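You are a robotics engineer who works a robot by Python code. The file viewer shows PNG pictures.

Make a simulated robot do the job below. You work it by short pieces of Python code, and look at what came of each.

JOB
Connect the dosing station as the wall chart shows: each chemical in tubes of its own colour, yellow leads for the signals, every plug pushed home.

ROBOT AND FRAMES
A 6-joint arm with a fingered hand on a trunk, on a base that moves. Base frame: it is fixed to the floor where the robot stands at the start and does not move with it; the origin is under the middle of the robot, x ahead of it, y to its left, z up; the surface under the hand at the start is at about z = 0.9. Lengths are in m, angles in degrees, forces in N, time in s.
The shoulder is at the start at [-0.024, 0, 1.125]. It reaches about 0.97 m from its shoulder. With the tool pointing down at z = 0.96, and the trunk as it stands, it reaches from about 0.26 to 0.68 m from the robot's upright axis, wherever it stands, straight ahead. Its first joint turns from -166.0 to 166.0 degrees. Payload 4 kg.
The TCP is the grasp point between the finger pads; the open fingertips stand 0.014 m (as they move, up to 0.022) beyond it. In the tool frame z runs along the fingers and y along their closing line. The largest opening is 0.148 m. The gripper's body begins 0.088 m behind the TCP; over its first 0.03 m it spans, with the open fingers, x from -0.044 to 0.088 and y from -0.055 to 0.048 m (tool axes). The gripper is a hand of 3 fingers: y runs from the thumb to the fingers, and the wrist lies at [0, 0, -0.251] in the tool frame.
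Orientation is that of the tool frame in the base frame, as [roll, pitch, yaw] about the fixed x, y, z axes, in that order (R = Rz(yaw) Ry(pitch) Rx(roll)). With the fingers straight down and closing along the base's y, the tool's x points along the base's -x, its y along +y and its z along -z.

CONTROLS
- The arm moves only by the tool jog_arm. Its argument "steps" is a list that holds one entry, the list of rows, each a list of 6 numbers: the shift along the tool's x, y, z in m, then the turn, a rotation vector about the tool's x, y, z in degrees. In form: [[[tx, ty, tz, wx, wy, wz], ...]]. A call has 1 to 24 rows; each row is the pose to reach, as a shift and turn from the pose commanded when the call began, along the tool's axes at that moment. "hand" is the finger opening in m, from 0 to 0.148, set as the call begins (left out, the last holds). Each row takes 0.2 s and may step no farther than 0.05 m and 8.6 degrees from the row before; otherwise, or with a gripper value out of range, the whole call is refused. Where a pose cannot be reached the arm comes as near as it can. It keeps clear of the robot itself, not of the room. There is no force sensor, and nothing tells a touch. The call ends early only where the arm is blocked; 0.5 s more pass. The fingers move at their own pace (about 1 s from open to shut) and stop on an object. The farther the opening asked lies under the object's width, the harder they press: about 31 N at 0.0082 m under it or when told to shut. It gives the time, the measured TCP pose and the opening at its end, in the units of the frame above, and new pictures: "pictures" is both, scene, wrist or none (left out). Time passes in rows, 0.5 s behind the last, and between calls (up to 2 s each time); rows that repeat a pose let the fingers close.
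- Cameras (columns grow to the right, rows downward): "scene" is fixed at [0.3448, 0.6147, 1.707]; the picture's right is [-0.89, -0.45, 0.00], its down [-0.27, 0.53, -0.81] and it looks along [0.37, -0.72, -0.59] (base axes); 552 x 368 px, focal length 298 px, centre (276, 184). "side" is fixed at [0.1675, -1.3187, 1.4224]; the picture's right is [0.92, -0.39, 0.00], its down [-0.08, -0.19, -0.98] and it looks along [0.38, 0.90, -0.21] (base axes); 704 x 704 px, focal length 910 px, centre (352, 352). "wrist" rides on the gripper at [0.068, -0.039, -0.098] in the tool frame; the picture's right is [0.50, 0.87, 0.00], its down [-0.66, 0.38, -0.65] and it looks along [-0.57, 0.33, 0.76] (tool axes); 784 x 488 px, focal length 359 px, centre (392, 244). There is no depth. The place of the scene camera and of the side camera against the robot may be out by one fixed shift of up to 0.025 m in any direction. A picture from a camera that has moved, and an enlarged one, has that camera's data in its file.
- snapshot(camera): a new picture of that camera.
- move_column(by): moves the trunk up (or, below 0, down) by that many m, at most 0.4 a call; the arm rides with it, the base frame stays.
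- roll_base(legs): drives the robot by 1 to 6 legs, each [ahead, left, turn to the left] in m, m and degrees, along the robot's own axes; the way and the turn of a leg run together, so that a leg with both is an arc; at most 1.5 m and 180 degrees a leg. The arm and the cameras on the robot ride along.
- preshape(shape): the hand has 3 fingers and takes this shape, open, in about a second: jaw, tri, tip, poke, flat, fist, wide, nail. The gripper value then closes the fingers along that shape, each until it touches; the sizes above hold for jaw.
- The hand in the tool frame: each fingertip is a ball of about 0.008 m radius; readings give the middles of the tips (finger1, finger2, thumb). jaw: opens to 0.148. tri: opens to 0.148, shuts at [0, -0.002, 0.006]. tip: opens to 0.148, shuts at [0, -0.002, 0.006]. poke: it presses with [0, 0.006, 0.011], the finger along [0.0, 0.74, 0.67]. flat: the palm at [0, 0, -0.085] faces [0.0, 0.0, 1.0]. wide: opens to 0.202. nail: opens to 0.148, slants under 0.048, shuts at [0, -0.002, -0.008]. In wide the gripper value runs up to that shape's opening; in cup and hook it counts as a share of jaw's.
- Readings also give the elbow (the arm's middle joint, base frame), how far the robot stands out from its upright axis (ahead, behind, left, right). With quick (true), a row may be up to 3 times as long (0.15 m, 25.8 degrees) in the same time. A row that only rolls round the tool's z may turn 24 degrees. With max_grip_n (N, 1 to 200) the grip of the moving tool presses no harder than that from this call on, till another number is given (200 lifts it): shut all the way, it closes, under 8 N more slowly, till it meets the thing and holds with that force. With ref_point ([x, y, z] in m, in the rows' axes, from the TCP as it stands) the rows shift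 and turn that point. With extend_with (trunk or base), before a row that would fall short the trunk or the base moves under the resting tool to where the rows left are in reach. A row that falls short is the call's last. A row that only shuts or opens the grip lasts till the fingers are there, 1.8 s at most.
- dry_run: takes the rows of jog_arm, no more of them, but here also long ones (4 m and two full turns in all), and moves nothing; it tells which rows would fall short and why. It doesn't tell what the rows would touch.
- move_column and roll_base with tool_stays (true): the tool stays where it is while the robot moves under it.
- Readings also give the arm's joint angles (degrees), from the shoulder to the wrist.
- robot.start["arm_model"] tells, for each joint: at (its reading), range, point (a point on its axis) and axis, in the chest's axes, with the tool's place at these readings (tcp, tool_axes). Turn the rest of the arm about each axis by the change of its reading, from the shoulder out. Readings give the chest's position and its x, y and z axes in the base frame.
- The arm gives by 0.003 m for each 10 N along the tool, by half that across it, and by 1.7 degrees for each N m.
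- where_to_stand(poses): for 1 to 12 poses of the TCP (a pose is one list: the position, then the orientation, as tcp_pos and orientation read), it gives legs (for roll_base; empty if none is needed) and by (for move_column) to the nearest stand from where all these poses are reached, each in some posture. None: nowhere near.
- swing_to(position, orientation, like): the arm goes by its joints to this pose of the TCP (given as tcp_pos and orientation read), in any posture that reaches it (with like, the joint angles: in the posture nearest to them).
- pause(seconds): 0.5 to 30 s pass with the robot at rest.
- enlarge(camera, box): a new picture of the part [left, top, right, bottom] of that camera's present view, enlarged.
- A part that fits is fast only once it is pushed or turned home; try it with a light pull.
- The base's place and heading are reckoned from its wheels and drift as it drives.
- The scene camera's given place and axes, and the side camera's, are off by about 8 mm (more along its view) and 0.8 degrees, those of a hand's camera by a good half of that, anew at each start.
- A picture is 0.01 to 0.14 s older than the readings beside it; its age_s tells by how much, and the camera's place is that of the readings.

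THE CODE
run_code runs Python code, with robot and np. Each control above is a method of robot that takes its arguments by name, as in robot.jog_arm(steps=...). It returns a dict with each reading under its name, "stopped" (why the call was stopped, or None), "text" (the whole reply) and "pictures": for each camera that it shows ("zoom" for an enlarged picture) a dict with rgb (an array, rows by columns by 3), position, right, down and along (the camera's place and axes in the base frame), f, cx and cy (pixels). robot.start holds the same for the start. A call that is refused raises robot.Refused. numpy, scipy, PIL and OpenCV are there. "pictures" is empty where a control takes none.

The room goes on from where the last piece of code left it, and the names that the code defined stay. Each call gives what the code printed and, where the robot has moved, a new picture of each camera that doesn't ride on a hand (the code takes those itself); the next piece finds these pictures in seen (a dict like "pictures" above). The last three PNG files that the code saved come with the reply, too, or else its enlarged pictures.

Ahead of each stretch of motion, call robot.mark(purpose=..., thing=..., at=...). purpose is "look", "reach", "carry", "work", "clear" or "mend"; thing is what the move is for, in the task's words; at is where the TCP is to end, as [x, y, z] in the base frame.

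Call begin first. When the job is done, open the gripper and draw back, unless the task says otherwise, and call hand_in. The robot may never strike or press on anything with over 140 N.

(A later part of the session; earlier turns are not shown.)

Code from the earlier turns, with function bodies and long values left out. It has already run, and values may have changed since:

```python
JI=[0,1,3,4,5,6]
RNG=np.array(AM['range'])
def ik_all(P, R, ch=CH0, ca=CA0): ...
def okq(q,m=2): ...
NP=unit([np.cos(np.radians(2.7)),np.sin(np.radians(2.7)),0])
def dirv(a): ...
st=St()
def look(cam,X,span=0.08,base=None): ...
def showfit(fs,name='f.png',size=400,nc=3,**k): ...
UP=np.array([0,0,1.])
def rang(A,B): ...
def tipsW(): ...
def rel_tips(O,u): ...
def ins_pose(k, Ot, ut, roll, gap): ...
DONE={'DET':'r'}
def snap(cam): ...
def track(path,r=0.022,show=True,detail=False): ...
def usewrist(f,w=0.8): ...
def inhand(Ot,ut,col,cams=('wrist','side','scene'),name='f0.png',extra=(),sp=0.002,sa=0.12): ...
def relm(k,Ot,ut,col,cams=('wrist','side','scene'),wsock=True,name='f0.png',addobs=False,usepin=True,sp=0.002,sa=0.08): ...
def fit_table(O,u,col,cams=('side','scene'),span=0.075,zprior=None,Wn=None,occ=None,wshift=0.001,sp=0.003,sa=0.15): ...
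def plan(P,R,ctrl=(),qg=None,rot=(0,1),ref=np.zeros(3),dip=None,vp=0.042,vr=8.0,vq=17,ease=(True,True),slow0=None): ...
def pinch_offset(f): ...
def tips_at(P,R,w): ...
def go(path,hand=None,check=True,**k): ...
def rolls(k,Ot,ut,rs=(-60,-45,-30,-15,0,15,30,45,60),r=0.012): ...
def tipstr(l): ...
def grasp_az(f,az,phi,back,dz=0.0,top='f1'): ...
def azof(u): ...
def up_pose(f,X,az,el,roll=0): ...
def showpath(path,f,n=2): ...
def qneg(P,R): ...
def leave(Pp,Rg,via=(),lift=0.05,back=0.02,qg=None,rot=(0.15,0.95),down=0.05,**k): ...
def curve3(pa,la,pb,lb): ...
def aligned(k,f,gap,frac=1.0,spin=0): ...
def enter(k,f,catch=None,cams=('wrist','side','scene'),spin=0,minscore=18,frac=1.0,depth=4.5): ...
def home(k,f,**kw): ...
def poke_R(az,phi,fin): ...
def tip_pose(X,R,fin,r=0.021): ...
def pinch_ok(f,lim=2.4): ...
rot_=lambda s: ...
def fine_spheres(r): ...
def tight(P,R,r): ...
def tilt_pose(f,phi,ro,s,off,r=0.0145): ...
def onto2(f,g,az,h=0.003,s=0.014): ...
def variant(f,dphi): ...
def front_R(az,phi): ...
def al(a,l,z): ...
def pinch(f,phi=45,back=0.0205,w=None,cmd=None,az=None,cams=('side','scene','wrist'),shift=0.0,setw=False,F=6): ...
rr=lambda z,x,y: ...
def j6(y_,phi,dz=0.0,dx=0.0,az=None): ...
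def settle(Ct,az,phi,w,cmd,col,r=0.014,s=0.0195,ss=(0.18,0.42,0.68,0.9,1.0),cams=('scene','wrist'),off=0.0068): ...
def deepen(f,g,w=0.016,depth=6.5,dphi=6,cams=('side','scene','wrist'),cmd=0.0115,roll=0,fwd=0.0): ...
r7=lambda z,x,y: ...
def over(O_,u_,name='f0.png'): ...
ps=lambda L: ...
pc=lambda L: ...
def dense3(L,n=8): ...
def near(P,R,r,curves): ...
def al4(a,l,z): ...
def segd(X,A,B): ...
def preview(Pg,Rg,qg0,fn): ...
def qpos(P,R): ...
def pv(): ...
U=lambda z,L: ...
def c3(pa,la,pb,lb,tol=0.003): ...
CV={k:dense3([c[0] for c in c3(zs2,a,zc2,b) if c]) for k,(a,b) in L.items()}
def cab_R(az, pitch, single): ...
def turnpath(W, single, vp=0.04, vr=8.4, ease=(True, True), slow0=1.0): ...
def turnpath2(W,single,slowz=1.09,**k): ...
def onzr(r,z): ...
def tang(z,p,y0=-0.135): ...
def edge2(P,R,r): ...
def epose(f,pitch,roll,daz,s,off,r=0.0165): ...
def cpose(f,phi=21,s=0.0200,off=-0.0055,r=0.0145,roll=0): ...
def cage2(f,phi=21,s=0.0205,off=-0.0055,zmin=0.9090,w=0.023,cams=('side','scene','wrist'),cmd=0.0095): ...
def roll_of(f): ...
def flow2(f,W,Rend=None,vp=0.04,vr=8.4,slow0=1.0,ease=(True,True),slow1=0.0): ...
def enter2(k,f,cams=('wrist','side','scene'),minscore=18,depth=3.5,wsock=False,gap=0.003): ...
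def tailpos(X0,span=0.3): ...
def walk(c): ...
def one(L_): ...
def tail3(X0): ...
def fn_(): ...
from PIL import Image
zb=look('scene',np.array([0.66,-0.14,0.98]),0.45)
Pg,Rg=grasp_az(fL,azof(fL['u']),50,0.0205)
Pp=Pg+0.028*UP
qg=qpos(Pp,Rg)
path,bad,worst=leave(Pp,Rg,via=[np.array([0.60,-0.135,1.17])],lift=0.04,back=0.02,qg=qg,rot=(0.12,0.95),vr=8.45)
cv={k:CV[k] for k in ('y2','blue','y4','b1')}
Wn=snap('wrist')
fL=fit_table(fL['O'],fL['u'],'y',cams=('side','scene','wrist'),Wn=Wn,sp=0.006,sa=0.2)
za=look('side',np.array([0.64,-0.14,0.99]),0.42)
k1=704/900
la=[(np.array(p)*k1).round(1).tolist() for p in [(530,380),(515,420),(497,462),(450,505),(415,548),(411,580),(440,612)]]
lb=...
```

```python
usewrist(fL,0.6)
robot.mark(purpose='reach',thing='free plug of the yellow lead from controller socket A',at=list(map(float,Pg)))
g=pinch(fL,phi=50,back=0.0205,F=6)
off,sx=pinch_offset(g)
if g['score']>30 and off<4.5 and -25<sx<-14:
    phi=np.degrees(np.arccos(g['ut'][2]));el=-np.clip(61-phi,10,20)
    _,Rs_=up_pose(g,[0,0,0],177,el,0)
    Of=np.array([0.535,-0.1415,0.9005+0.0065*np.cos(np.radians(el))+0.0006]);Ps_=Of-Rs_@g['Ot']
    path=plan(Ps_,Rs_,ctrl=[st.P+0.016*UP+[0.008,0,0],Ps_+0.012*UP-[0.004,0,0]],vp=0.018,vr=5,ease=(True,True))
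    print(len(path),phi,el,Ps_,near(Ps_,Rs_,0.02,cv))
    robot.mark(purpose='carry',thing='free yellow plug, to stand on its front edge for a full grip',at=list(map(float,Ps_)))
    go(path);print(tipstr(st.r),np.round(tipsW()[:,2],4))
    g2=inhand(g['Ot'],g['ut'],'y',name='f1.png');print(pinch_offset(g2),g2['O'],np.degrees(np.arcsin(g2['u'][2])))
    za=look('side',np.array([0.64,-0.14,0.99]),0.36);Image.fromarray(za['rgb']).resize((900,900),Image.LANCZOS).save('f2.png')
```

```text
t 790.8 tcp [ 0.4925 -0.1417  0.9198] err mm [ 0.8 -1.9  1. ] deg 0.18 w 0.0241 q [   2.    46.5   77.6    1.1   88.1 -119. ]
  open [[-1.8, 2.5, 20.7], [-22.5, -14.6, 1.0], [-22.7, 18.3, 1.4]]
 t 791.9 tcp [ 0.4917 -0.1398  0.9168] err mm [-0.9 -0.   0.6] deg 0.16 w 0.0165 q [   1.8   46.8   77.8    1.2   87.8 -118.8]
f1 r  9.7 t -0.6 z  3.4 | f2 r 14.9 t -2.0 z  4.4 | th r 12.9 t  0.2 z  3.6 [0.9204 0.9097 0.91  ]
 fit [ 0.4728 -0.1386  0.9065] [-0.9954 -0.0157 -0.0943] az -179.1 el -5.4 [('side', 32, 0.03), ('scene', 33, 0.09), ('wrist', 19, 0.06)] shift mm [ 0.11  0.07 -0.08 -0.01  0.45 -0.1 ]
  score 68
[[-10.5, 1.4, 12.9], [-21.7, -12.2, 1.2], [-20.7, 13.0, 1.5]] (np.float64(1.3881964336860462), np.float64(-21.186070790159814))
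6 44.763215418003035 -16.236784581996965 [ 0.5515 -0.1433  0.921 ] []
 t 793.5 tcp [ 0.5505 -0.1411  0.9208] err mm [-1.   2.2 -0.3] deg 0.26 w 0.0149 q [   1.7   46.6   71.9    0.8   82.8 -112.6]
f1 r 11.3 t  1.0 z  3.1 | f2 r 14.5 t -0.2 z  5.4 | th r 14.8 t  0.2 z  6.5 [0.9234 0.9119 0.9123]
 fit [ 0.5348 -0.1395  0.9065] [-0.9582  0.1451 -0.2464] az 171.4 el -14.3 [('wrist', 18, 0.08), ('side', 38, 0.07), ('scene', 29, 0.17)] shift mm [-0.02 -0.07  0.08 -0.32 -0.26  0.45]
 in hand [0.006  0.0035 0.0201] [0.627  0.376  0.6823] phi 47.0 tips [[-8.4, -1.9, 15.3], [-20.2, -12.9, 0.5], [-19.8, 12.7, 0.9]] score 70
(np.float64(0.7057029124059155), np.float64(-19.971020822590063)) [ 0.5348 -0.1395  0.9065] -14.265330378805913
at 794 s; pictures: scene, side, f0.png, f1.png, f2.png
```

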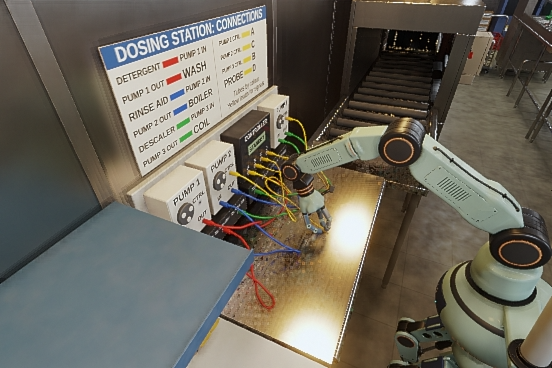

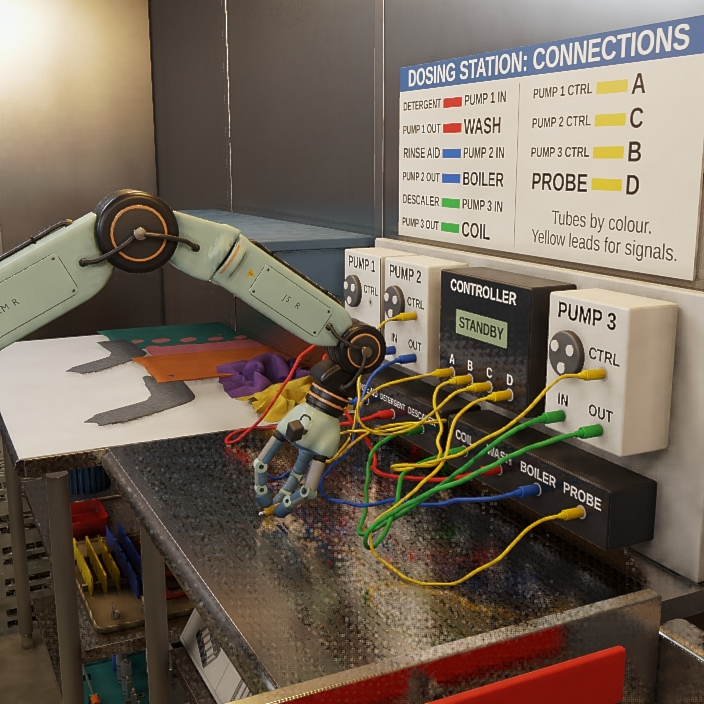

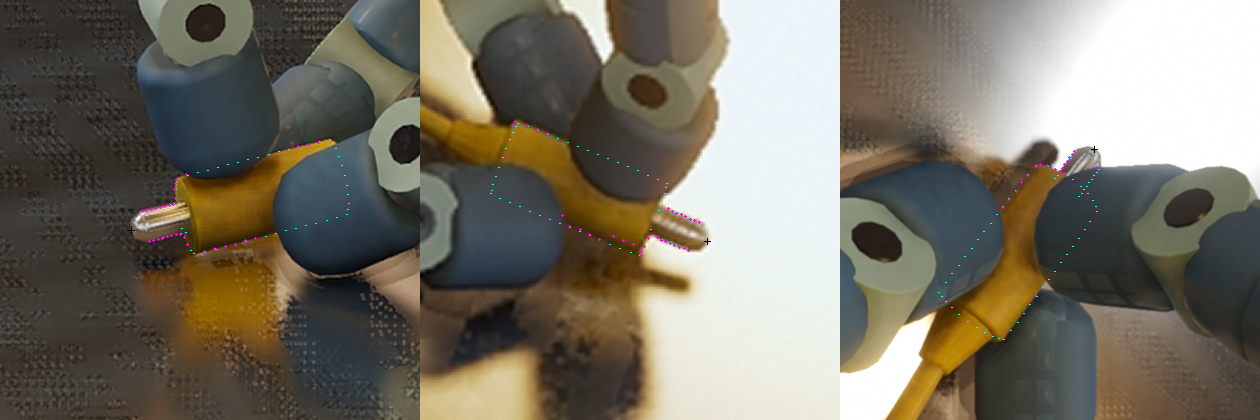

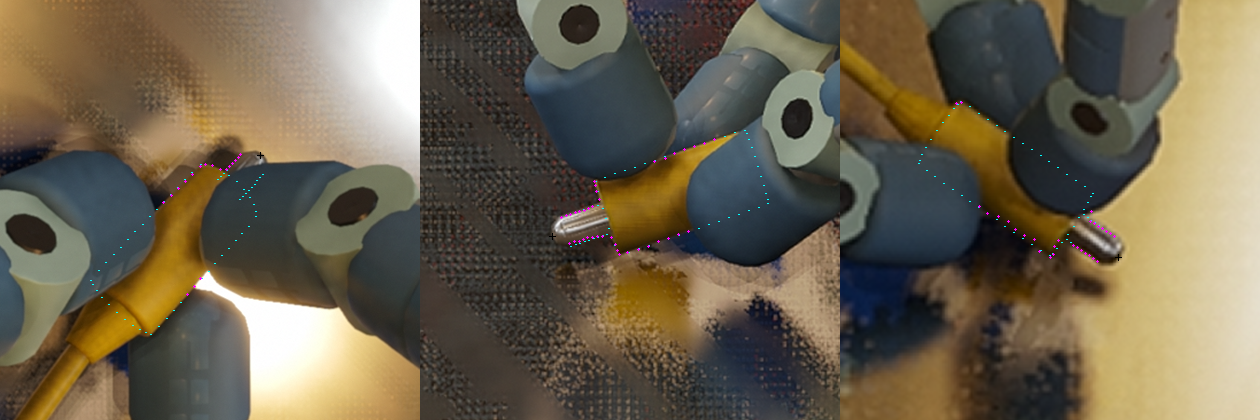

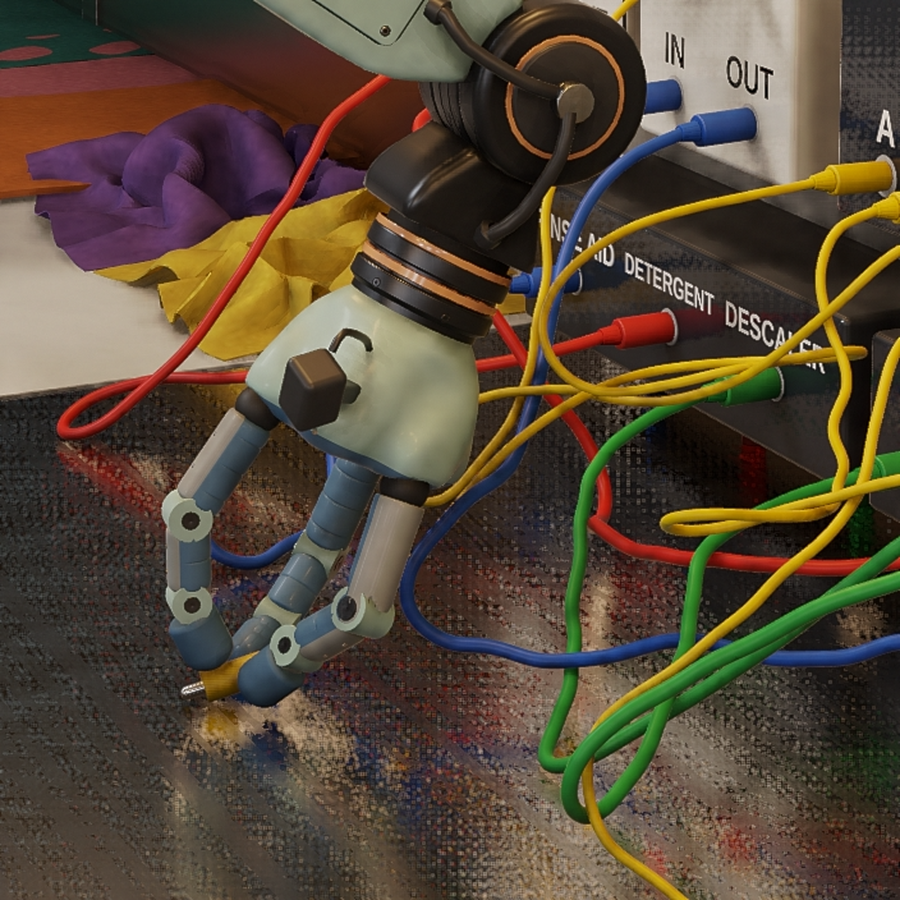

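```python
robot.mark(purpose='reach',thing='free yellow plug, full three-finger grip',at=list(map(float,st.P-0.003*UP)))
P0=st.P.copy();R0=st.R.copy()
go([(P0-0.0005*UP,R0),(P0-0.0015*UP,R0)],hand=0.023,max_grip_n=15);print(tipstr(st.r),np.round(tipsW()[:,2],4))
fL=fit_table(g2['O'],g2['u'],'y',cams=('side','scene','wrist'),sp=0.005,sa=0.25);showfit([fL],'f0.png',420,3);print(rel_tips(fL['O'],fL['u']))
za=look('side',np.array([0.60,-0.14,0.96]),0.24);Image.fromarray(za['rgb']).resize((800,800),Image.LANCZOS).save('f2.png')
```

```text
t 794.8 tcp [ 0.5505 -0.1423  0.9186] err mm [-0.  -1.2 -0.7] deg 0.04 w 0.0238 q [   1.8   46.8   71.9    0.8   82.6 -112.6]
f1 r 18.7 t  1.1 z  5.1 | f2 r 18.4 t  0.5 z  5.3 | th r 18.3 t -0.4 z  5.9 [0.923  0.9084 0.9097]
 fit [ 0.5308 -0.1404  0.9059] [-0.8896 -0.0726 -0.4509] az -175.3 el -26.8 [('side', 47, 0.09), ('scene', 39, 0.06), ('wrist', 40, 0.13)] shift mm [ 0.01  0.04 -0.03  0.01  0.28  0.14]
  score 102
[[-8.9, -2.2, 14.6], [-26.7, -9.9, -10.7], [-20.5, 20.5, -6.1]]
at 795 s; pictures: scene, side, f0.png, f2.png
```

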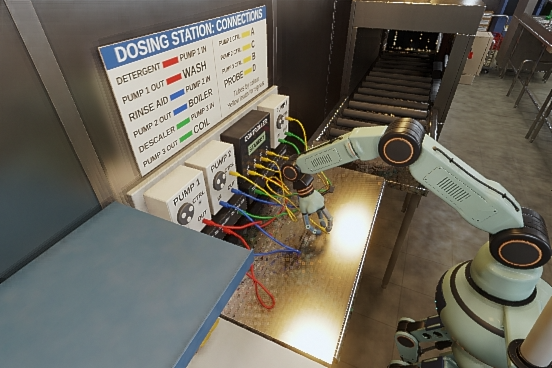

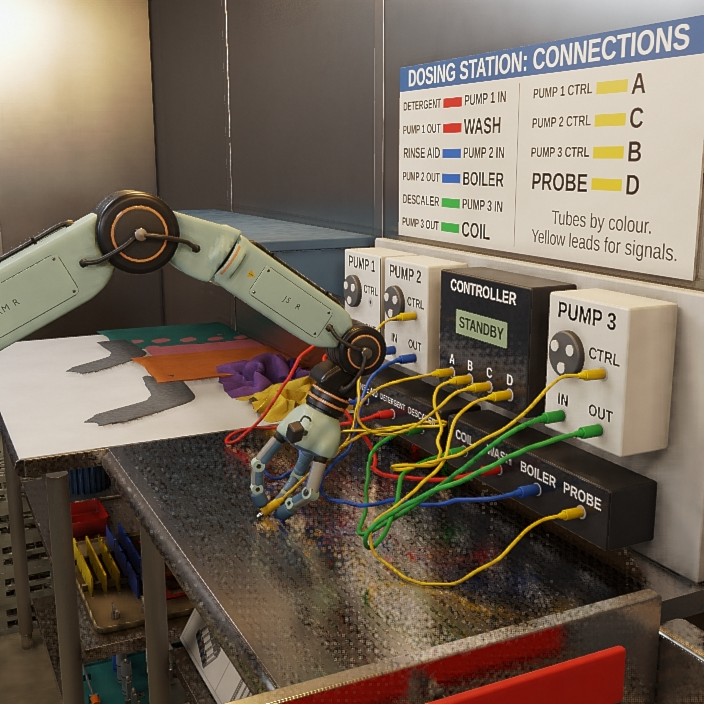

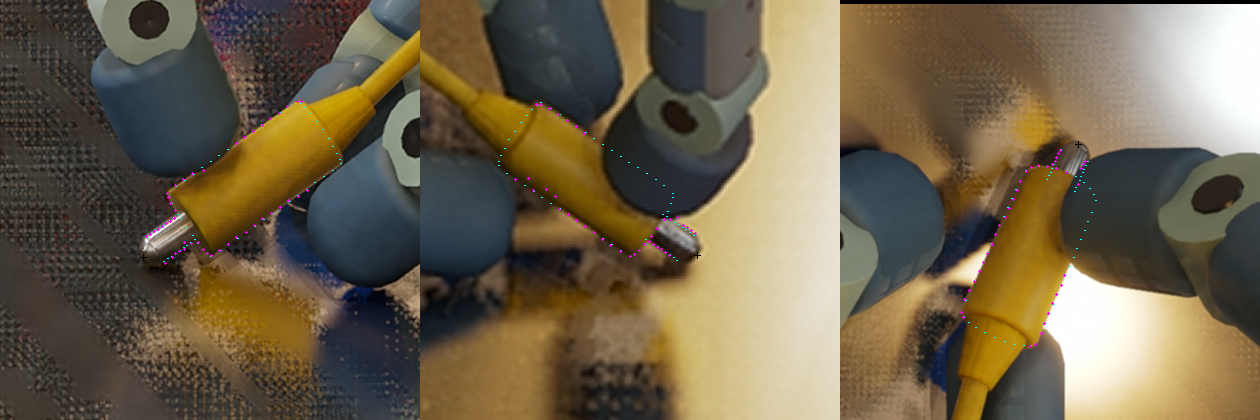

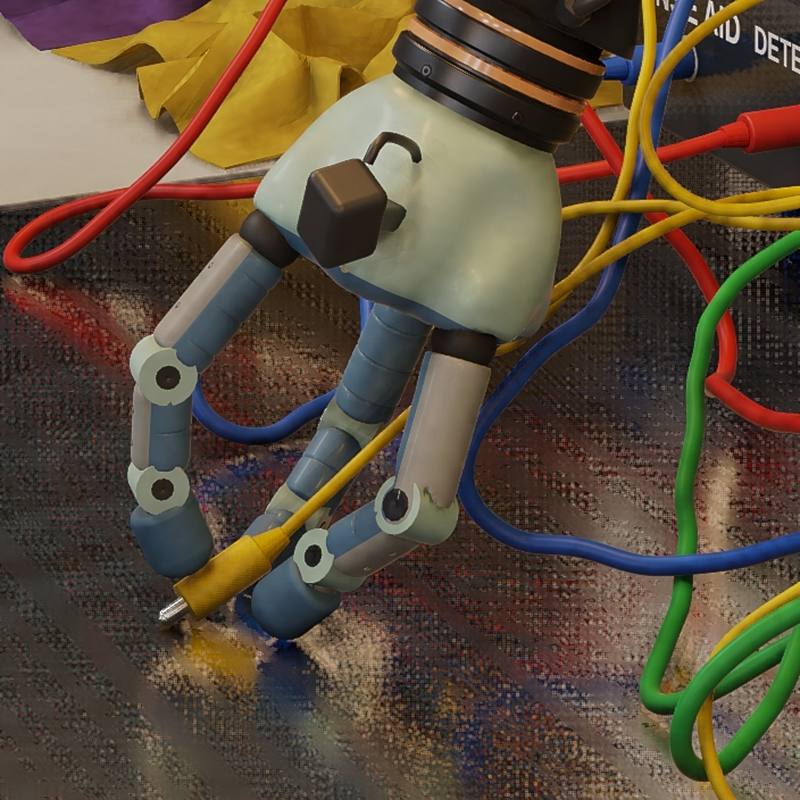

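```python
usewrist(fL,0.6)
el=np.arcsin(fL['u'][2]);ff=dict(fL);ff['u']=dirv(183)*np.cos(el)+UP*np.sin(el)
Pg,Rg=cpose(ff,34,0.0203,-0.0050,r=0.0154)
T=tips_at(Pg,Rg,0.0205);print(np.round((Pg-st.P)*1e3,1),rang(st.R,Rg),np.round(T[:,2],4))
go(plan(Pg,Rg,vp=0.01,vr=5,ease=(False,True)));print(tipstr(st.r),np.round(tipsW()[:,2],4))
fL=fit_table(fL['O'],fL['u'],'y',cams=('side','scene','wrist'),sp=0.004,sa=0.2);showfit([fL],'f0.png',420,3);print(rel_tips(fL['O'],fL['u']))
```

```text
[-3.   2.6  1. ] 12.116876371835307 [0.9234 0.9099 0.9099]
 t 796.1 tcp [ 0.5487 -0.1391  0.9202] err mm [1.3 0.5 0.6] deg 0.18 w 0.0235 q [   0.3   46.6   72.2   -1.5   82.9 -122.7]
f1 r 18.8 t  0.4 z  5.5 | f2 r 19.9 t -0.9 z  6.3 | th r 18.3 t -0.4 z  5.9 [0.9246 0.9102 0.9104]
 fit [ 0.531  -0.1401  0.9061] [-0.8987 -0.0798 -0.4313] az -174.9 el -25.5 [('side', 50, 0.08), ('scene', 45, 0.09), ('wrist', 44, 0.07)] shift mm [ 0.08 -0.01 -0.07  0.1   0.81 -0.64]
  score 107
[[-6.8, -0.6, 17.3], [-22.8, -16.9, -6.4], [-22.2, 16.4, -5.9]]
at 796 s; pictures: scene, side, f0.png
```

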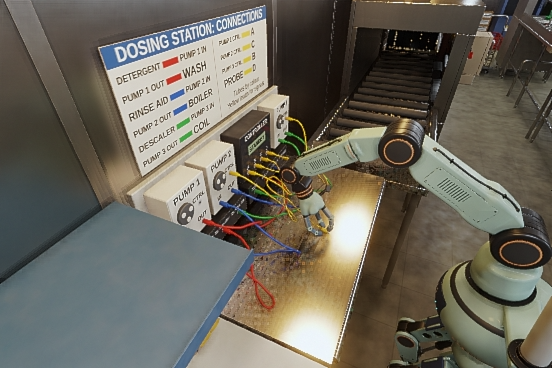

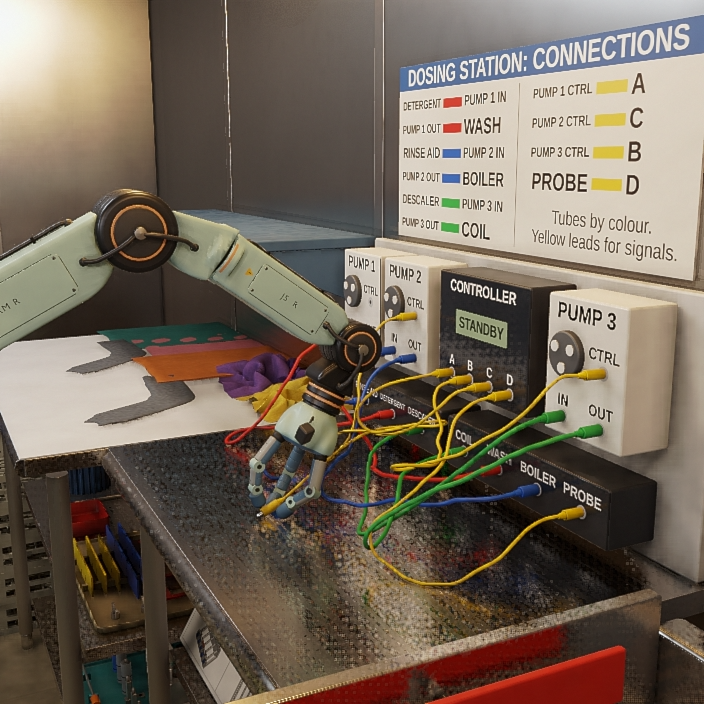

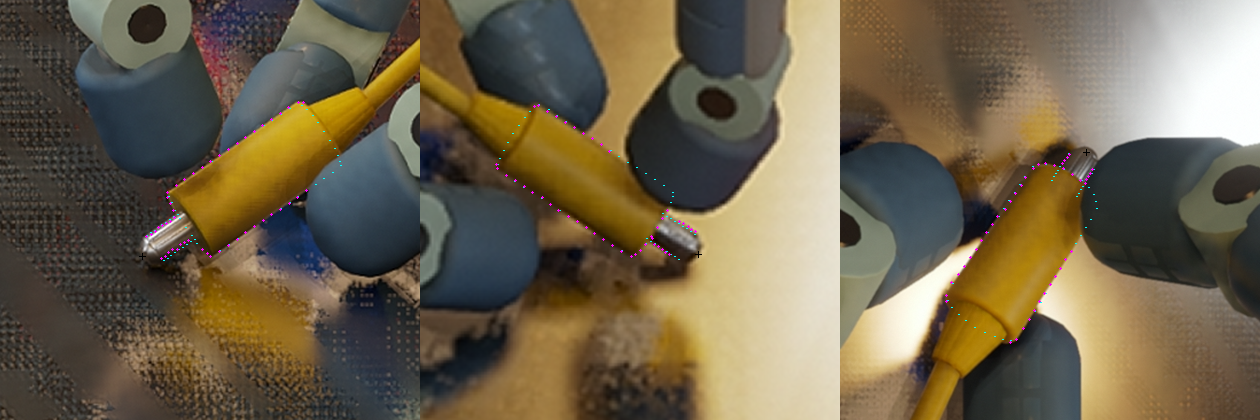

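```python
P0=st.P.copy();R0=st.R.copy();D_=0.0011*fL['u']
go([(P0+a*D_,R0) for a in (0.7,1.0,1.0)],hand=0.0095,max_grip_n=6);print(tipstr(st.r),np.round(tipsW()[:,2],4))
f=inhand(st.R.T@(fL['O']-st.P),st.R.T@fL['u'],'y',name='f0.png');print(pinch_offset(f),f['O'],roll_of(f))
st.target='P1C'
rolls('P1C',f['Ot'],f['ut'],rs=(-45,-30,-20,-10,0,10,20,30))
```

```text
t 797.5 tcp [ 0.547  -0.1393  0.9193] err mm [-0.7 -0.2 -0.5] deg 0.13 w 0.0146 q [   0.4   46.6   72.5   -1.5   82.7 -122.7]
f1 r 14.2 t -0.1 z  5.1 | f2 r 12.7 t -0.8 z  5.1 | th r 14.4 t  0.1 z  4.8 [0.9218 0.9121 0.9116]
 fit [ 0.5311 -0.1406  0.9066] [-0.8664 -0.0575 -0.4961] az -176.2 el -29.7 [('wrist', 24, 0.13), ('side', 34, 0.19), ('scene', 32, 0.05)] shift mm [-0.04  0.01 -0.39  0.05 -0.17 -0.16]
 in hand [0.0069 0.0034 0.0189] [0.4514 0.243  0.8586] phi 30.8 tips [[-8.5, -0.4, 12.7], [-18.8, -11.7, -4.4], [-19.5, 12.3, -5.4]] score 79
(np.float64(-4.898273683835891), np.float64(-19.130818143862115)) [ 0.5311 -0.1406  0.9066] -1.0896131766013186
now [   0.4   46.6   72.5   -1.5   82.7 -122.7]
-45 [-18  32  82 146  12 -40] {'panel': (-0.0007, 'f1tip'), 'headP1I': (0.0184, 'thtip')}
-30 [ -21   32   79 -127    3 -139] {'panel': (-0.0007, 'f1tip'), 'headP1I': (0.0167, 'thdip')}
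-20 [-23  32  76 109  -9 -23] {'panel': (-0.0007, 'f1tip'), 'headP1I': (0.0154, 'thdip')}
-10 [-25  33  74 113 -17 -35] {'panel': (-0.0007, 'f1tip'), 'headP1I': (0.0147, 'thdip')}
0 [-27  35  71 112 -24 -42] {'panel': (-0.0007, 'f1tip'), 'headP1I': (0.0148, 'thdip')}
10 [-29  37  68 110 -31 -49] {'panel': (-0.0007, 'f1tip'), 'headP1I': (0.0155, 'thdip')}
20 [-31  39  65 107 -38 -54] {'panel': (-0.0007, 'f1tip'), 'headP1I': (0.017, 'thdip')}
30 [-32  41  63 103 -44 -60] {'panel': (-0.0007, 'f1tip'), 'headP1I': (0.0191, 'thdip')}
at 798 s; pictures: scene, side, f0.png
```

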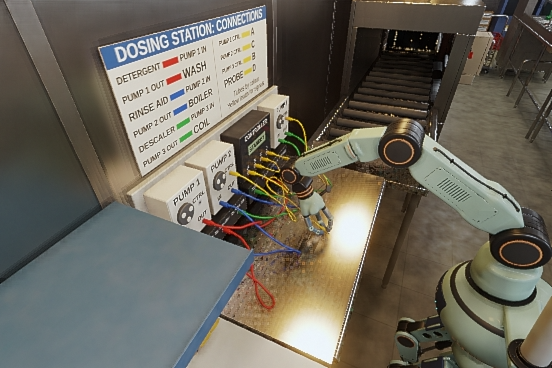

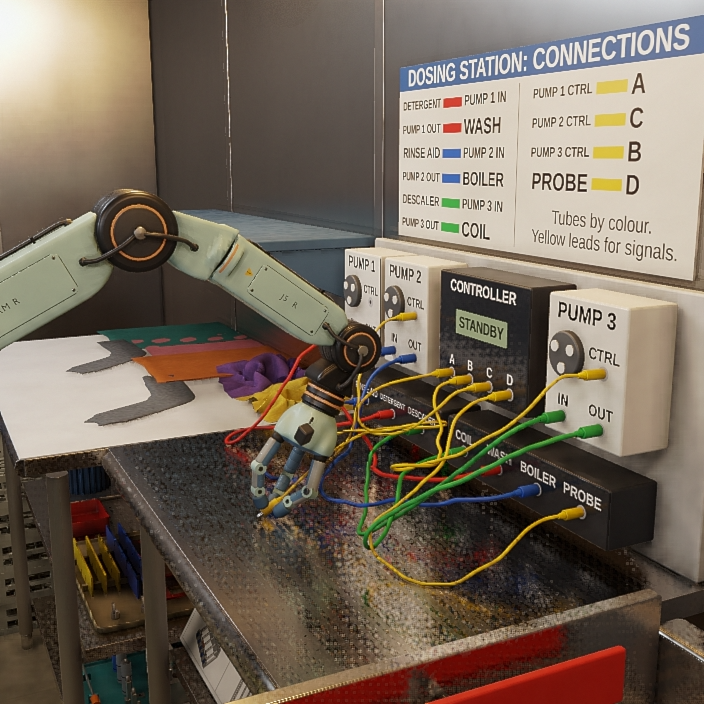

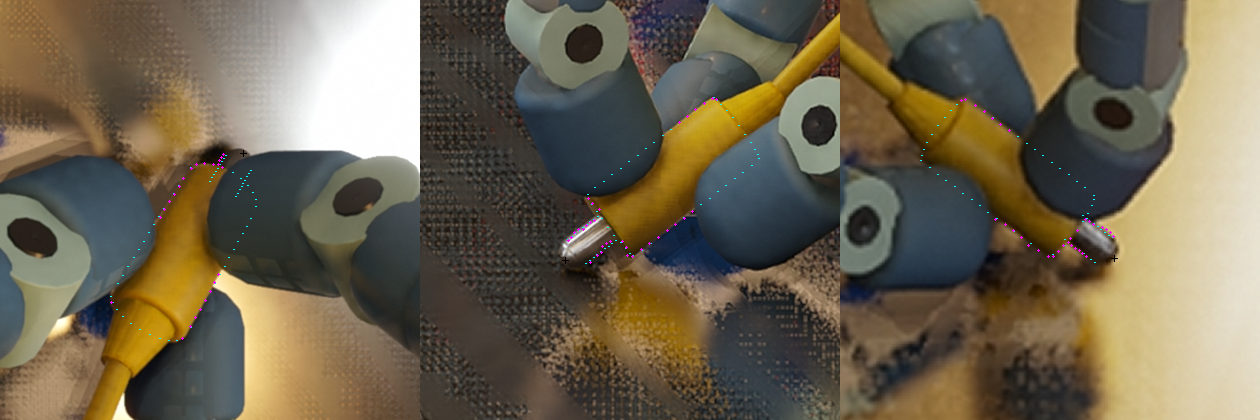

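```python
print(RNG)
k='P1C'
for ro in (0,5,10):
    P,R=ins_pose(k,f['Ot'],f['ut'],ro,0.0225);print(ro,P,[np.round(q[JI]) for q in ik_all(P,R,st.ch,st.ca) if okq(q,3)])
P,R=ins_pose(k,f['Ot'],f['ut'],5,0.0225)
a0=azof(st.R@f['ut'])%360;aE=azof(NP);print(a0,aE)
W=[(0.555,-0.125,0.985,a0-32,-29,0),(0.585,-0.06,1.085,a0-80,-22,0),(0.665,0.055,1.160,a0-135,-10,-2),(0.745,0.128,1.168,aE+12,-2,-4),(*P,aE,0,-5)]
path=flow2(f,W,Rend=R,vp=0.042,vr=8.5,slow0=0.0,slow1=0.8);print(len(path));showpath(path,f,1);qs,bad,worst=track(path,r=0.014)
cv={k_:CV[k_] for k_ in ('y2','blue','y4','b1','r2','r1')}
for i,(P_,R_) in enumerate(path):
    n=near(P_,R_,0.014,cv)
    if n: print(i,n)
```

```text
[[-164.  164.]
 [ -84.  118.]
 [   0.    0.]
 [   2.  147.]
 [-164.  164.]
 [-115.  115.]
 [-172.  172.]]
0 [0.7865 0.1457 1.1535] [array([-28.,  31.,  77., -74.,  24., 145.]), array([-28.,  31.,  77., 106., -24., -35.])]
5 [0.7864 0.1459 1.1535] [array([-29.,  32.,  76., -75.,  27., 141.]), array([-29.,  32.,  76., 105., -27., -39.])]
10 [0.7864 0.1462 1.1535] [array([-30.,  33.,  75., -75.,  31., 137.]), array([-30.,  33.,  75., 105., -31., -43.])]
183.79903459393833 2.875046511556077
31
0 [ 0.5478 -0.1382  0.9265] [   1.   46.   72.    0.   84. -120.] az -180 el -30 f1 up 0.49
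1 [ 0.549  -0.1363  0.9387] [   2.   45.   72.    3.   85. -116.] az 174 el -30 f1 up 0.49
2 [ 0.5509 -0.1333  0.9552] [   3.   44.   71.    6.   86. -110.] az 166 el -29 f1 up 0.50
3 [ 0.553  -0.1291  0.972 ] [   4.   42.   71.    9.   88. -104.] az 158 el -29 f1 up 0.50
4 [ 0.5557 -0.1234  0.9894] [  5.  41.  72.  13.  88. -97.] az 150 el -29 f1 up 0.50
5 [ 0.559  -0.1157  1.007 ] [  6.  39.  72.  17.  88. -91.] az 142 el -28 f1 up 0.51
6 [ 0.563  -0.1063  1.0246] [  7.  37.  73.  21.  88. -84.] az 133 el -27 f1 up 0.53
7 [ 0.5678 -0.0953  1.0419] [  8.  35.  74.  25.  88. -78.] az 125 el -26 f1 up 0.55
8 [ 0.5734 -0.083   1.0588] [  8.  33.  76.  29.  86. -71.] az 117 el -24 f1 up 0.57
9 [ 0.5801 -0.0693  1.075 ] [  8.  31.  78.  33.  84. -65.] az 109 el -23 f1 up 0.59
10 [ 0.5879 -0.0546  1.0904] [  8.  28.  80.  37.  80. -59.] az 101 el -21 f1 up 0.61
11 [ 0.5969 -0.0391  1.1046] [  7.  26.  83.  41.  76. -53.] az 93 el -20 f1 up 0.63
12 [ 0.6068 -0.0231  1.1175] [  6.  23.  86.  45.  71. -48.] az 85 el -18 f1 up 0.66
13 [ 0.6178 -0.0064  1.1292] [  5.  20.  89.  49.  64. -43.] az 76 el -16 f1 up 0.68
14 [0.63   0.0108 1.1397] [  3.  18.  92.  52.  57. -38.] az 68 el -15 f1 up 0.70
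15 [0.6434 0.0286 1.1491] [ -0.  16.  95.  56.  49. -33.] az 60 el -13 f1 up 0.73
16 [0.6583 0.0471 1.1571] [ -4.  15.  97.  58.  40. -28.] az 52 el -11 f1 up 0.75
17 [0.6748 0.0661 1.1636] [ -8.  14.  98.  59.  30. -21.] az 44 el -9 f1 up 0.77
18 [0.6921 0.0845 1.1681] [-13.  15.  97.  57.  19. -12.] az 36 el -7 f1 up 0.79
19 [0.7067 0.0987 1.1702] [-16.  16.  96.  46.  11.   4.] az 30 el -5 f1 up 0.81
20 [0.7136 0.1048 1.1706] [-18.  17.  95.  32.   8.  20.] az 27 el -5 f1 up 0.81
21 [0.7177 0.1083 1.1707] [-19.  17.  95.  17.   6.  37.] az 25 el -4 f1 up 0.82
22 [0.7209 0.1109 1.1707] [-20.  18.  94.   1.   6.  53.] az 24 el -4 f1 up 0.82
23 [0.7237 0.1132 1.1706] [-20.  18.  94. -15.   6.  70.] az 23 el -4 f1 up 0.82
24 [0.7268 0.1156 1.1705] [-21.  19.  93. -30.   6.  86.] az 21 el -3 f1 up 0.83
25 [0.7308 0.1186 1.1702] [-22.  19.  92. -46.   7. 103.] az 20 el -3 f1 up 0.83
26 [0.7374 0.1232 1.1694] [-23.  21.  91. -60.   9. 119.] az 17 el -3 f1 up 0.83
27 [0.7522 0.132  1.1662] [-25.  24.  87. -72.  15. 134.] az 13 el -2 f1 up 0.84
28 [0.7695 0.1398 1.1604] [-27.  28.  82. -75.  22. 139.] az 7 el -1 f1 up 0.85
29 [0.7808 0.1439 1.1558] [-28.  31.  78. -75.  26. 141.] az 4 el -0 f1 up 0.86
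30 [0.7864 0.1459 1.1535] [-29.  32.  76. -75.  27. 141.] az 3 el -0 f1 up 0.86
 rows 31 q end [-29.  32.  76. -75.  27. 141.] min|J6| 6 bad [] clear {'table': (0.0084, 'thtip', 0), 'panel': (0.0208, 'f1tip', 30), 'headP1I': (0.0264, 'thtip', 30)}
at 798 s; pictures: none, as the robot has not moved
```

```python
qg=qneg(P,R)
path=plan(P,R,ctrl=[st.P+[0.0,0.0,0.10],np.array([0.55,-0.08,1.17]),np.array([0.66,0.10,1.21]),P-0.06*NP+0.01*UP],qg=qg,rot=(0.05,0.93),vr=8.5,slow0=0.5)
print(len(path));showpath(path,f,1);qs,bad,worst=track(path,r=0.014)
for i,(P_,R_) in enumerate(path):
    n=near(P_,R_,0.014,cv)
    if n: print(i,n)
```

```text
26
0 [ 0.5471 -0.1389  0.932 ] [   0.   45.   73.   -2.   83. -123.] az -176 el -31 f1 up 0.48
1 [ 0.5473 -0.1372  0.9497] [   1.   42.   75.    1.   82. -122.] az -179 el -33 f1 up 0.45
2 [ 0.5478 -0.1347  0.9647] [   3.   38.   79.    5.   78. -120.] az 172 el -36 f1 up 0.39
3 [ 0.5488 -0.1308  0.981 ] [   5.   34.   83.   10.   75. -118.] az 163 el -39 f1 up 0.34
4 [ 0.5503 -0.1257  0.9978] [   6.   30.   87.   15.   71. -115.] az 153 el -41 f1 up 0.29
5 [ 0.5525 -0.119   1.015 ] [   8.   26.   91.   20.   67. -113.] az 142 el -43 f1 up 0.25
6 [ 0.5555 -0.1108  1.0325] [   9.   22.   95.   26.   63. -111.] az 131 el -43 f1 up 0.22
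7 [ 0.5595 -0.1008  1.0502] [   9.   19.   99.   31.   59. -109.] az 119 el -43 f1 up 0.20
8 [ 0.5648 -0.0888  1.0681] [   9.   15.  103.   37.   54. -108.] az 109 el -42 f1 up 0.18
9 [ 0.5715 -0.0745  1.0859] [   8.   12.  106.   44.   49. -106.] az 98 el -39 f1 up 0.18
10 [ 0.58   -0.0579  1.1035] [   7.    9.  110.   50.   44. -104.] az 89 el -36 f1 up 0.20
11 [ 0.5905 -0.0387  1.1203] [   4.    7.  112.   58.   39. -102.] az 81 el -31 f1 up 0.23
12 [ 0.6032 -0.0173  1.1357] [   1.    5.  114.   66.   33. -101.] az 74 el -27 f1 up 0.28
13 [0.6179 0.0057 1.1489] [ -3.   5. 114.  74.  27. -99.] az 67 el -22 f1 up 0.35
14 [0.634  0.0289 1.1592] [ -7.   6. 113.  82.  20. -97.] az 61 el -17 f1 up 0.42
15 [0.6511 0.0514 1.1664] [-11.   7. 111.  88.  14. -93.] az 55 el -14 f1 up 0.49
16 [0.6676 0.0712 1.1705] [-15.   9. 108.  89.   8. -84.] az 49 el -11 f1 up 0.56
17 [0.6832 0.0879 1.1722] [-18.  12. 105.  89.   3. -75.] az 44 el -9 f1 up 0.63
18 [0.6978 0.1021 1.1721] [-21.  14. 101.  89.  -2. -66.] az 38 el -7 f1 up 0.69
19 [0.7119 0.114  1.1708] [-23.  17.  98.  89.  -7. -57.] az 31 el -5 f1 up 0.74
20 [0.7254 0.1239 1.1684] [-25.  19.  95.  90. -12. -50.] az 25 el -3 f1 up 0.79
21 [0.7384 0.1318 1.1655] [-27.  22.  91.  93. -17. -45.] az 19 el -1 f1 up 0.82
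22 [0.7505 0.1377 1.1623] [-28.  25.  87.  99. -22. -42.] az 12 el -1 f1 up 0.84
23 [0.7608 0.1414 1.1595] [-29.  28.  82. 104. -26. -40.] az 6 el -1 f1 up 0.85
24 [0.7745 0.1446 1.1559] [-29.  30.  78. 105. -27. -39.] az 3 el -1 f1 up 0.85
25 [0.7864 0.1459 1.1535] [-29.  32.  76. 105. -27. -39.] az 3 el -0 f1 up 0.86
 rows 26 q end [-29.  32.  76. 105. -27. -39.] min|J6| 2 bad [] clear {'table': (0.0139, 'thtip', 0), 'panel': (0.0208, 'f1tip', 25), 'headP1I': (0.0264, 'thtip', 25)}
at 798 s; pictures: none, as the robot has not moved
```

```python
for rot_rng,vq_ in (((0.04,0.96),17),((0.03,0.97),18),((0.02,0.98),19),((0.0,1.0),20)):
    path=plan(P,R,ctrl=[st.P+[0.0,0.0,0.10],np.array([0.55,-0.08,1.17]),np.array([0.66,0.10,1.21]),P-0.05*NP+0.008*UP],qg=qg,rot=rot_rng,vr=8.5,vq=vq_,slow0=None)
    print(rot_rng,len(path))
    if len(path)<=24: break
qs,bad,worst=track(path,r=0.014);showpath(path,f,3)
if not bad and all(v[0]>0.004 for v in worst.values()):
    robot.mark(purpose='carry',thing='yellow lead from controller socket A to PUMP 1 CTRL',at=list(map(float,ins_pose(k,f['Ot'],f['ut'],5,0)[0])))
    go(path);print(tipstr(st.r))
    f=relm(k,f['Ot'],f['ut'],'y',sp=0.003,sa=0.2);print(pinch_offset(f))
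    Image.fromarray(st.Wn['rgb']).save('f1.png')
```

```text
(0.04, 0.96) 25
(0.03, 0.97) 25
(0.02, 0.98) 25
(0.0, 1.0) 25
 rows 25 q end [-29.  32.  76. 105. -27. -39.] min|J6| 1 bad [] clear {'table': (0.0082, 'thtip', 0), 'panel': (0.0208, 'f1tip', 24), 'headP1I': (0.0264, 'thtip', 24)}
0 [ 0.547  -0.1392  0.9265] [   1.   45.   74.    1.   81. -122.] az -180 el -31 f1 up 0.47
3 [ 0.5484 -0.1325  0.9747] [   7.   33.   86.   14.   71. -115.] az 155 el -40 f1 up 0.33
6 [ 0.5557 -0.1103  1.0333] [  10.   21.   98.   29.   60. -109.] az 123 el -43 f1 up 0.22
9 [ 0.576  -0.0665  1.0947] [   8.   10.  109.   48.   46. -104.] az 92 el -37 f1 up 0.20
12 [0.6181 0.0038 1.1476] [ -2.   5. 113.  71.  28. -99.] az 69 el -23 f1 up 0.32
15 [0.6764 0.0775 1.1707] [-15.  11. 106.  88.  10. -86.] az 52 el -12 f1 up 0.55
18 [0.7268 0.1223 1.1682] [-23.  19.  95.  88.  -6. -60.] az 34 el -4 f1 up 0.73
21 [0.7673 0.1427 1.1579] [-27.  27.  84.  95. -20. -42.] az 15 el 0 f1 up 0.84
24 [0.7864 0.1459 1.1535] [-29.  32.  76. 105. -27. -39.] az 3 el -0 f1 up 0.86
 t 800.8 tcp [0.6172 0.0032 1.1473] err mm [-0.9 -0.6 -0.3] deg 0.29 w 0.0139 q [ -1.8   5.4 113.3  71.6  28.8 -99.6]
 t 803.8 tcp [0.7857 0.1472 1.1524] err mm [-0.8  1.2 -1.1] deg 0.34 w 0.0151 q [-28.9  32.3  76.2 104.2 -27.5 -38.1]
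f1 r 11.7 t -0.1 z  4.7 | f2 r 12.5 t -0.4 z  4.6 | th r 13.0 t -0.2 z  4.5
 sock P1C off mm [-0.53  0.63]
 fit [0.8058 0.1495 1.1475] [ 0.9731  0.0898 -0.2122] az 5.3 el -12.2 [('wrist', 25, 0.05), ('side', 27, 0.06), ('scene', 22, 0.12)] shift mm [-0.03  0.01  0.03  0.01 -0.01 -0.08]
 front face rel mm [-23.09   2.55  -2.81] pin tip [-13.81   2.94  -4.82] yaw 2.3 pitch -12.2 phi 18.9 tips [[-12.7, -0.4, 10.1], [-19.1, -12.0, -6.0], [-17.9, 10.1, -7.9]] score 59
(np.float64(-6.918575139541905), np.float64(-18.50605415833136))
at 804 s; pictures: scene, side, f0.png, f1.png
```

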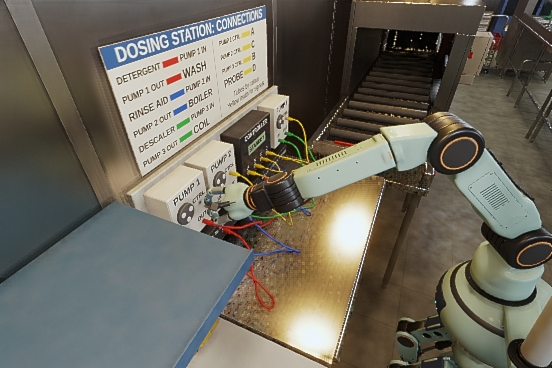

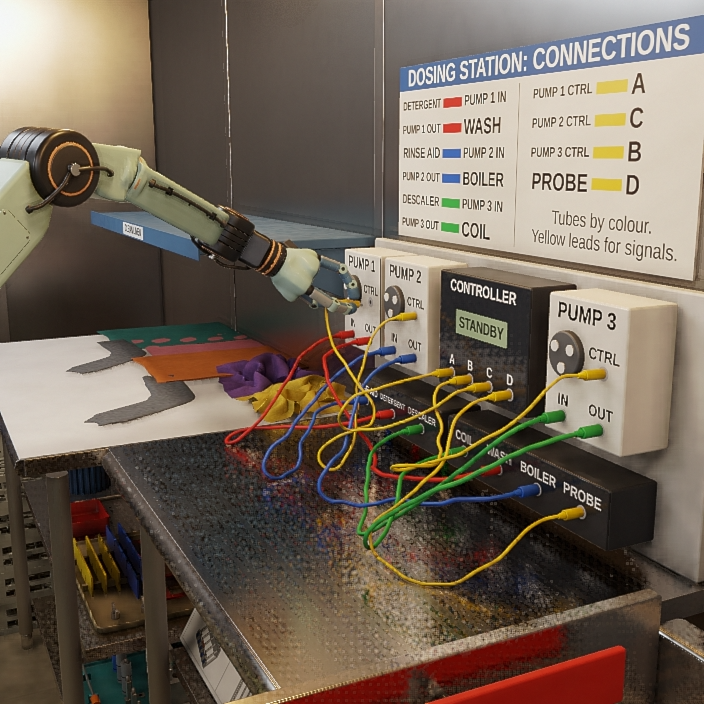

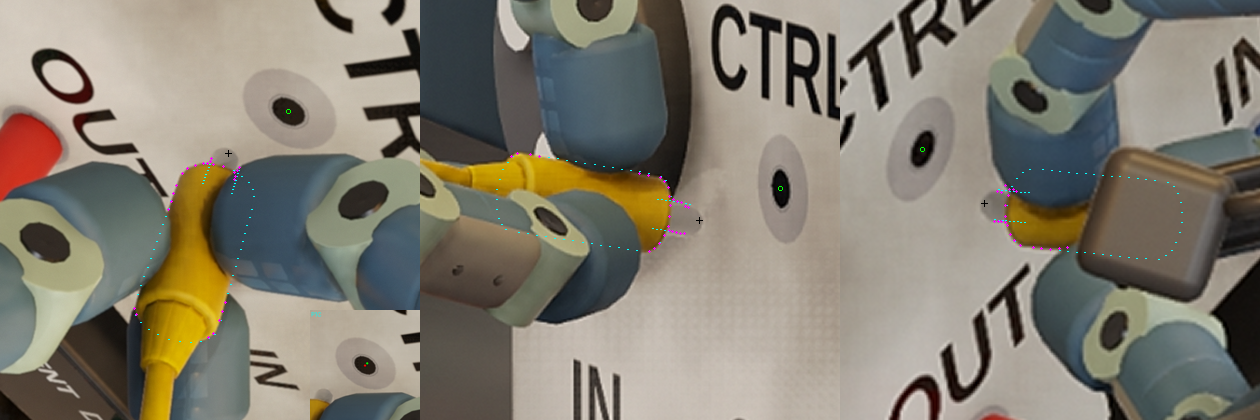

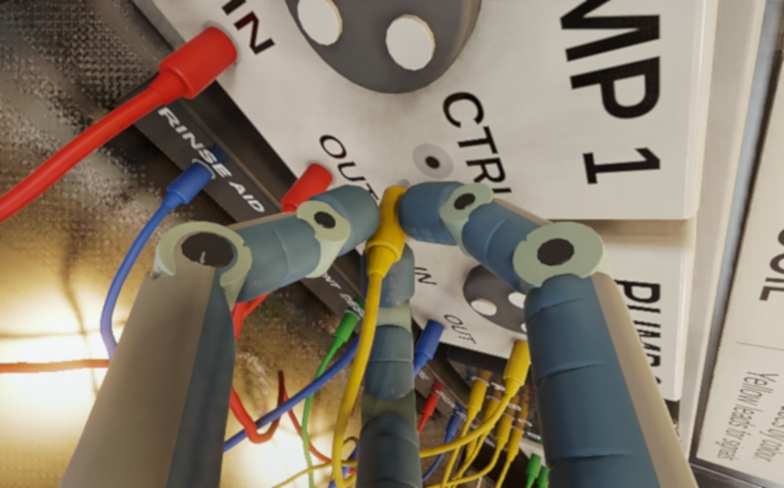

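```python
robot.mark(purpose='work',thing='yellow plug into PUMP 1 CTRL',at=list(map(float,aligned(k,f,0)[0])))
f=enter(k,f,depth=3.5);print(f['in'])
```

```text
t 805.3 tcp [0.7959 0.1473 1.1516] err mm [0.4 1.4 0.9] deg 0.24 w 0.0136 q [-29.9  34.5  80.9  70.2 -33.7  -3. ]
 sock P1C off mm [0.45 0.02]
 fit [0.8173 0.1487 1.1495] [ 0.9977  0.0593 -0.0317] az 3.4 el -1.8 [('wrist', 23, 0.07), ('side', 33, 0.06), ('scene', 30, 0.08)] shift mm [ 0.04 -0.01 -0.03  0.09 -0.11 -0.16]
 front face rel mm [-11.68   1.15  -0.86] pin tip [-2.19  1.23 -1.16] yaw 0.5 pitch -1.8 phi 17.5 tips [[-13.1, 0.2, 12.8], [-19.6, -11.6, -4.9], [-17.6, 11.0, -6.2]] score 85
f1 r 13.2 t -0.3 z  4.7 | f2 r 12.5 t -0.4 z  4.6 | th r 13.1 t  0.7 z  4.8 (np.float64(-5.552848419642711), np.float64(-18.63722575087813))
 t 806.5 tcp [0.8019 0.1458 1.1536] err mm [ 0.2 -0.6  0.8] deg 0.11 w 0.0135 q [-29.6  35.1  79.5  71.2 -33.2  -4.4]
 fit [0.8215 0.1474 1.1511] [ 0.9957  0.0344 -0.0865] az 2.0 el -5.0 [('wrist', 20, 0.13), ('side', 29, 0.05), ('scene', 28, 0.05)] shift mm [-0.71 -0.04  0.02  0.01  0.03 -0.14]
 front face rel mm [-7.51 -0.33  0.8 ] pin tip [ 1.95 -0.47 -0.02] yaw -0.9 pitch -5.0 phi 14.1 tips [[-11.5, -1.0, 11.9], [-17.0, -11.5, -7.1], [-15.8, 10.2, -6.7]] score 73
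f1 r 12.8 t  0.1 z  5.5 | f2 r 12.3 t  1.5 z  5.3 | th r 13.1 t  0.7 z  4.8 (np.float64(-6.849010052459804), np.float64(-16.40853163505857))
True
at 806 s; pictures: scene, side, f0.png, f1.png
```

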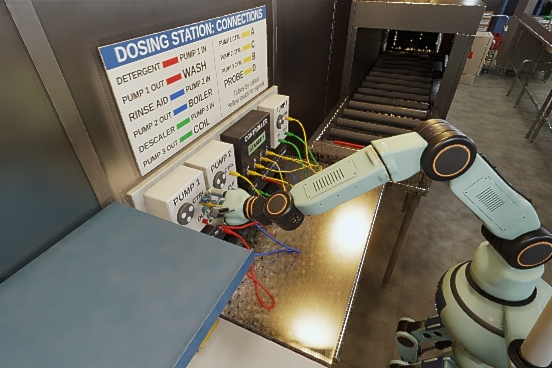

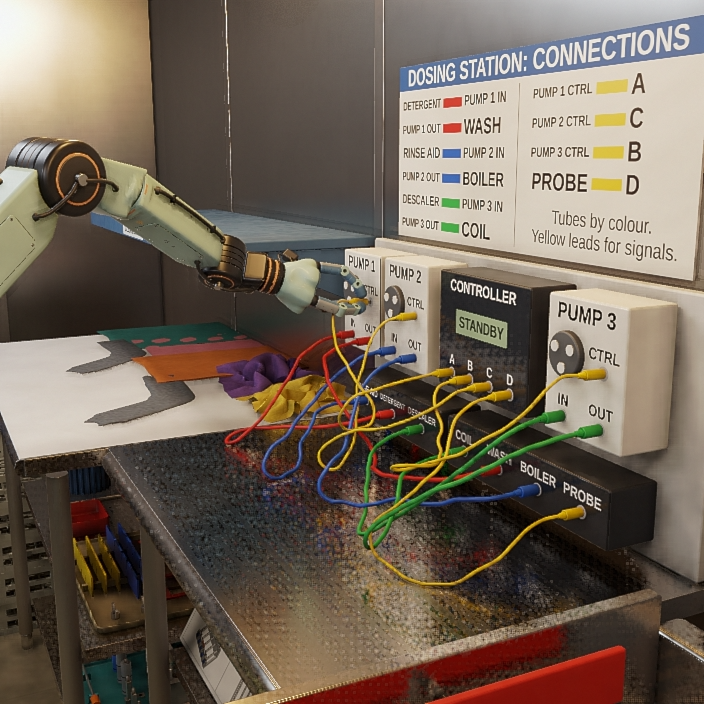

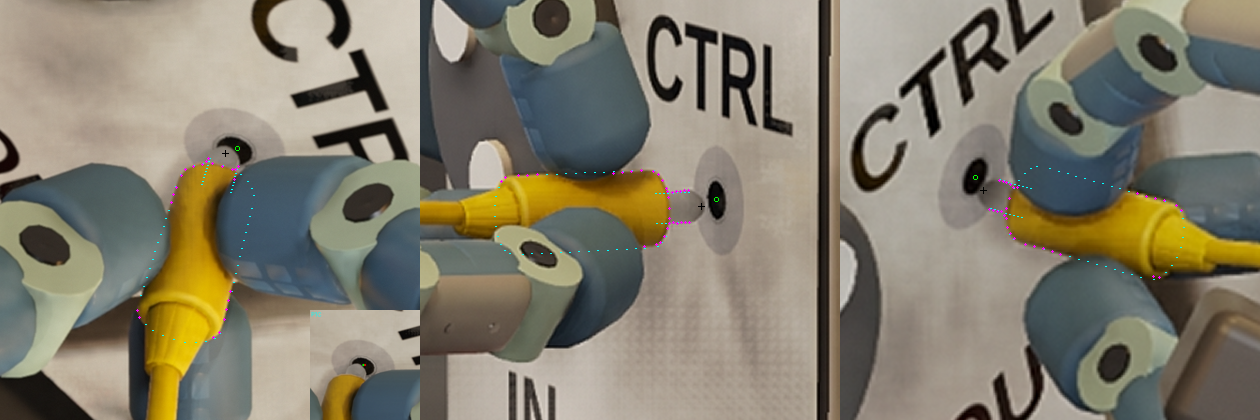

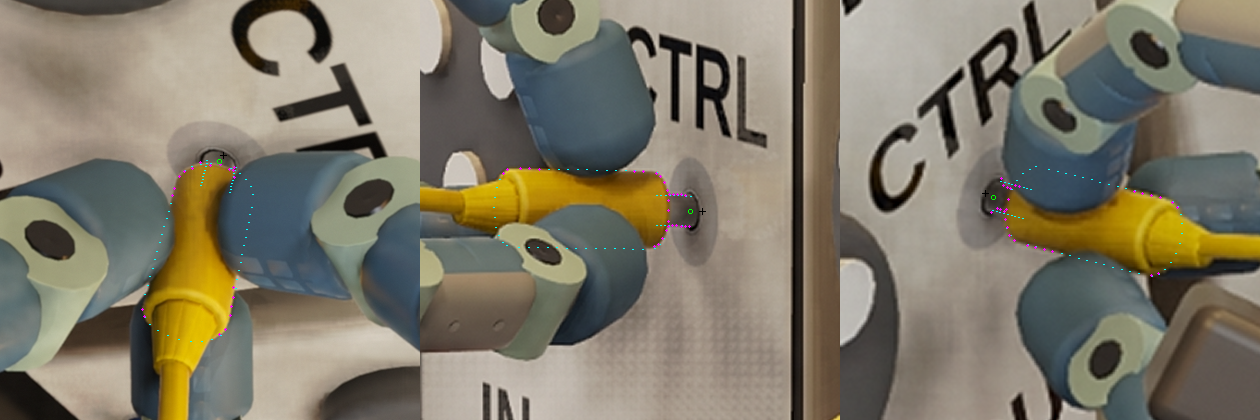

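```python
robot.mark(purpose='work',thing='press the yellow plug home in PUMP 1 CTRL and try it with a light pull',at=list(map(float,st.P+0.0075*NP)))
f=home(k,f,tilt=0);print(f['rel'],len(DONE))
```

```text
t 808.4 tcp [0.8062 0.1478 1.1545] err mm [-12.7   1.    1.5] deg 0.04 w 0.0147 q [-29.3  36.5  76.9  73.  -32.5  -6.6]
f1 r 10.8 t  0.8 z  3.3 | f2 r 10.8 t  1.7 z  4.3 | th r 10.0 t -0.2 z  3.2
 fit [0.8237 0.1476 1.1516] [ 0.9849 -0.0099 -0.1726] az -0.6 el -9.9 [('wrist', 13, 0.1), ('side', 15, 0.03), ('scene', 15, 0.05)] shift mm [-0.12 -0.46  0.02 -0.02  0.14  0.06]
 front face rel mm [-5.3  -0.18  1.31] pin tip [ 4.04 -0.74 -0.33] yaw -3.4 pitch -9.9 phi 8.6 tips [[-12.9, -0.3, 10.1], [-14.7, -8.9, -7.2], [-15.2, 8.2, -6.2]] score 49
[-5.3047 -0.1803  1.308 ] 19
at 808 s; pictures: scene, side, f0.png
```

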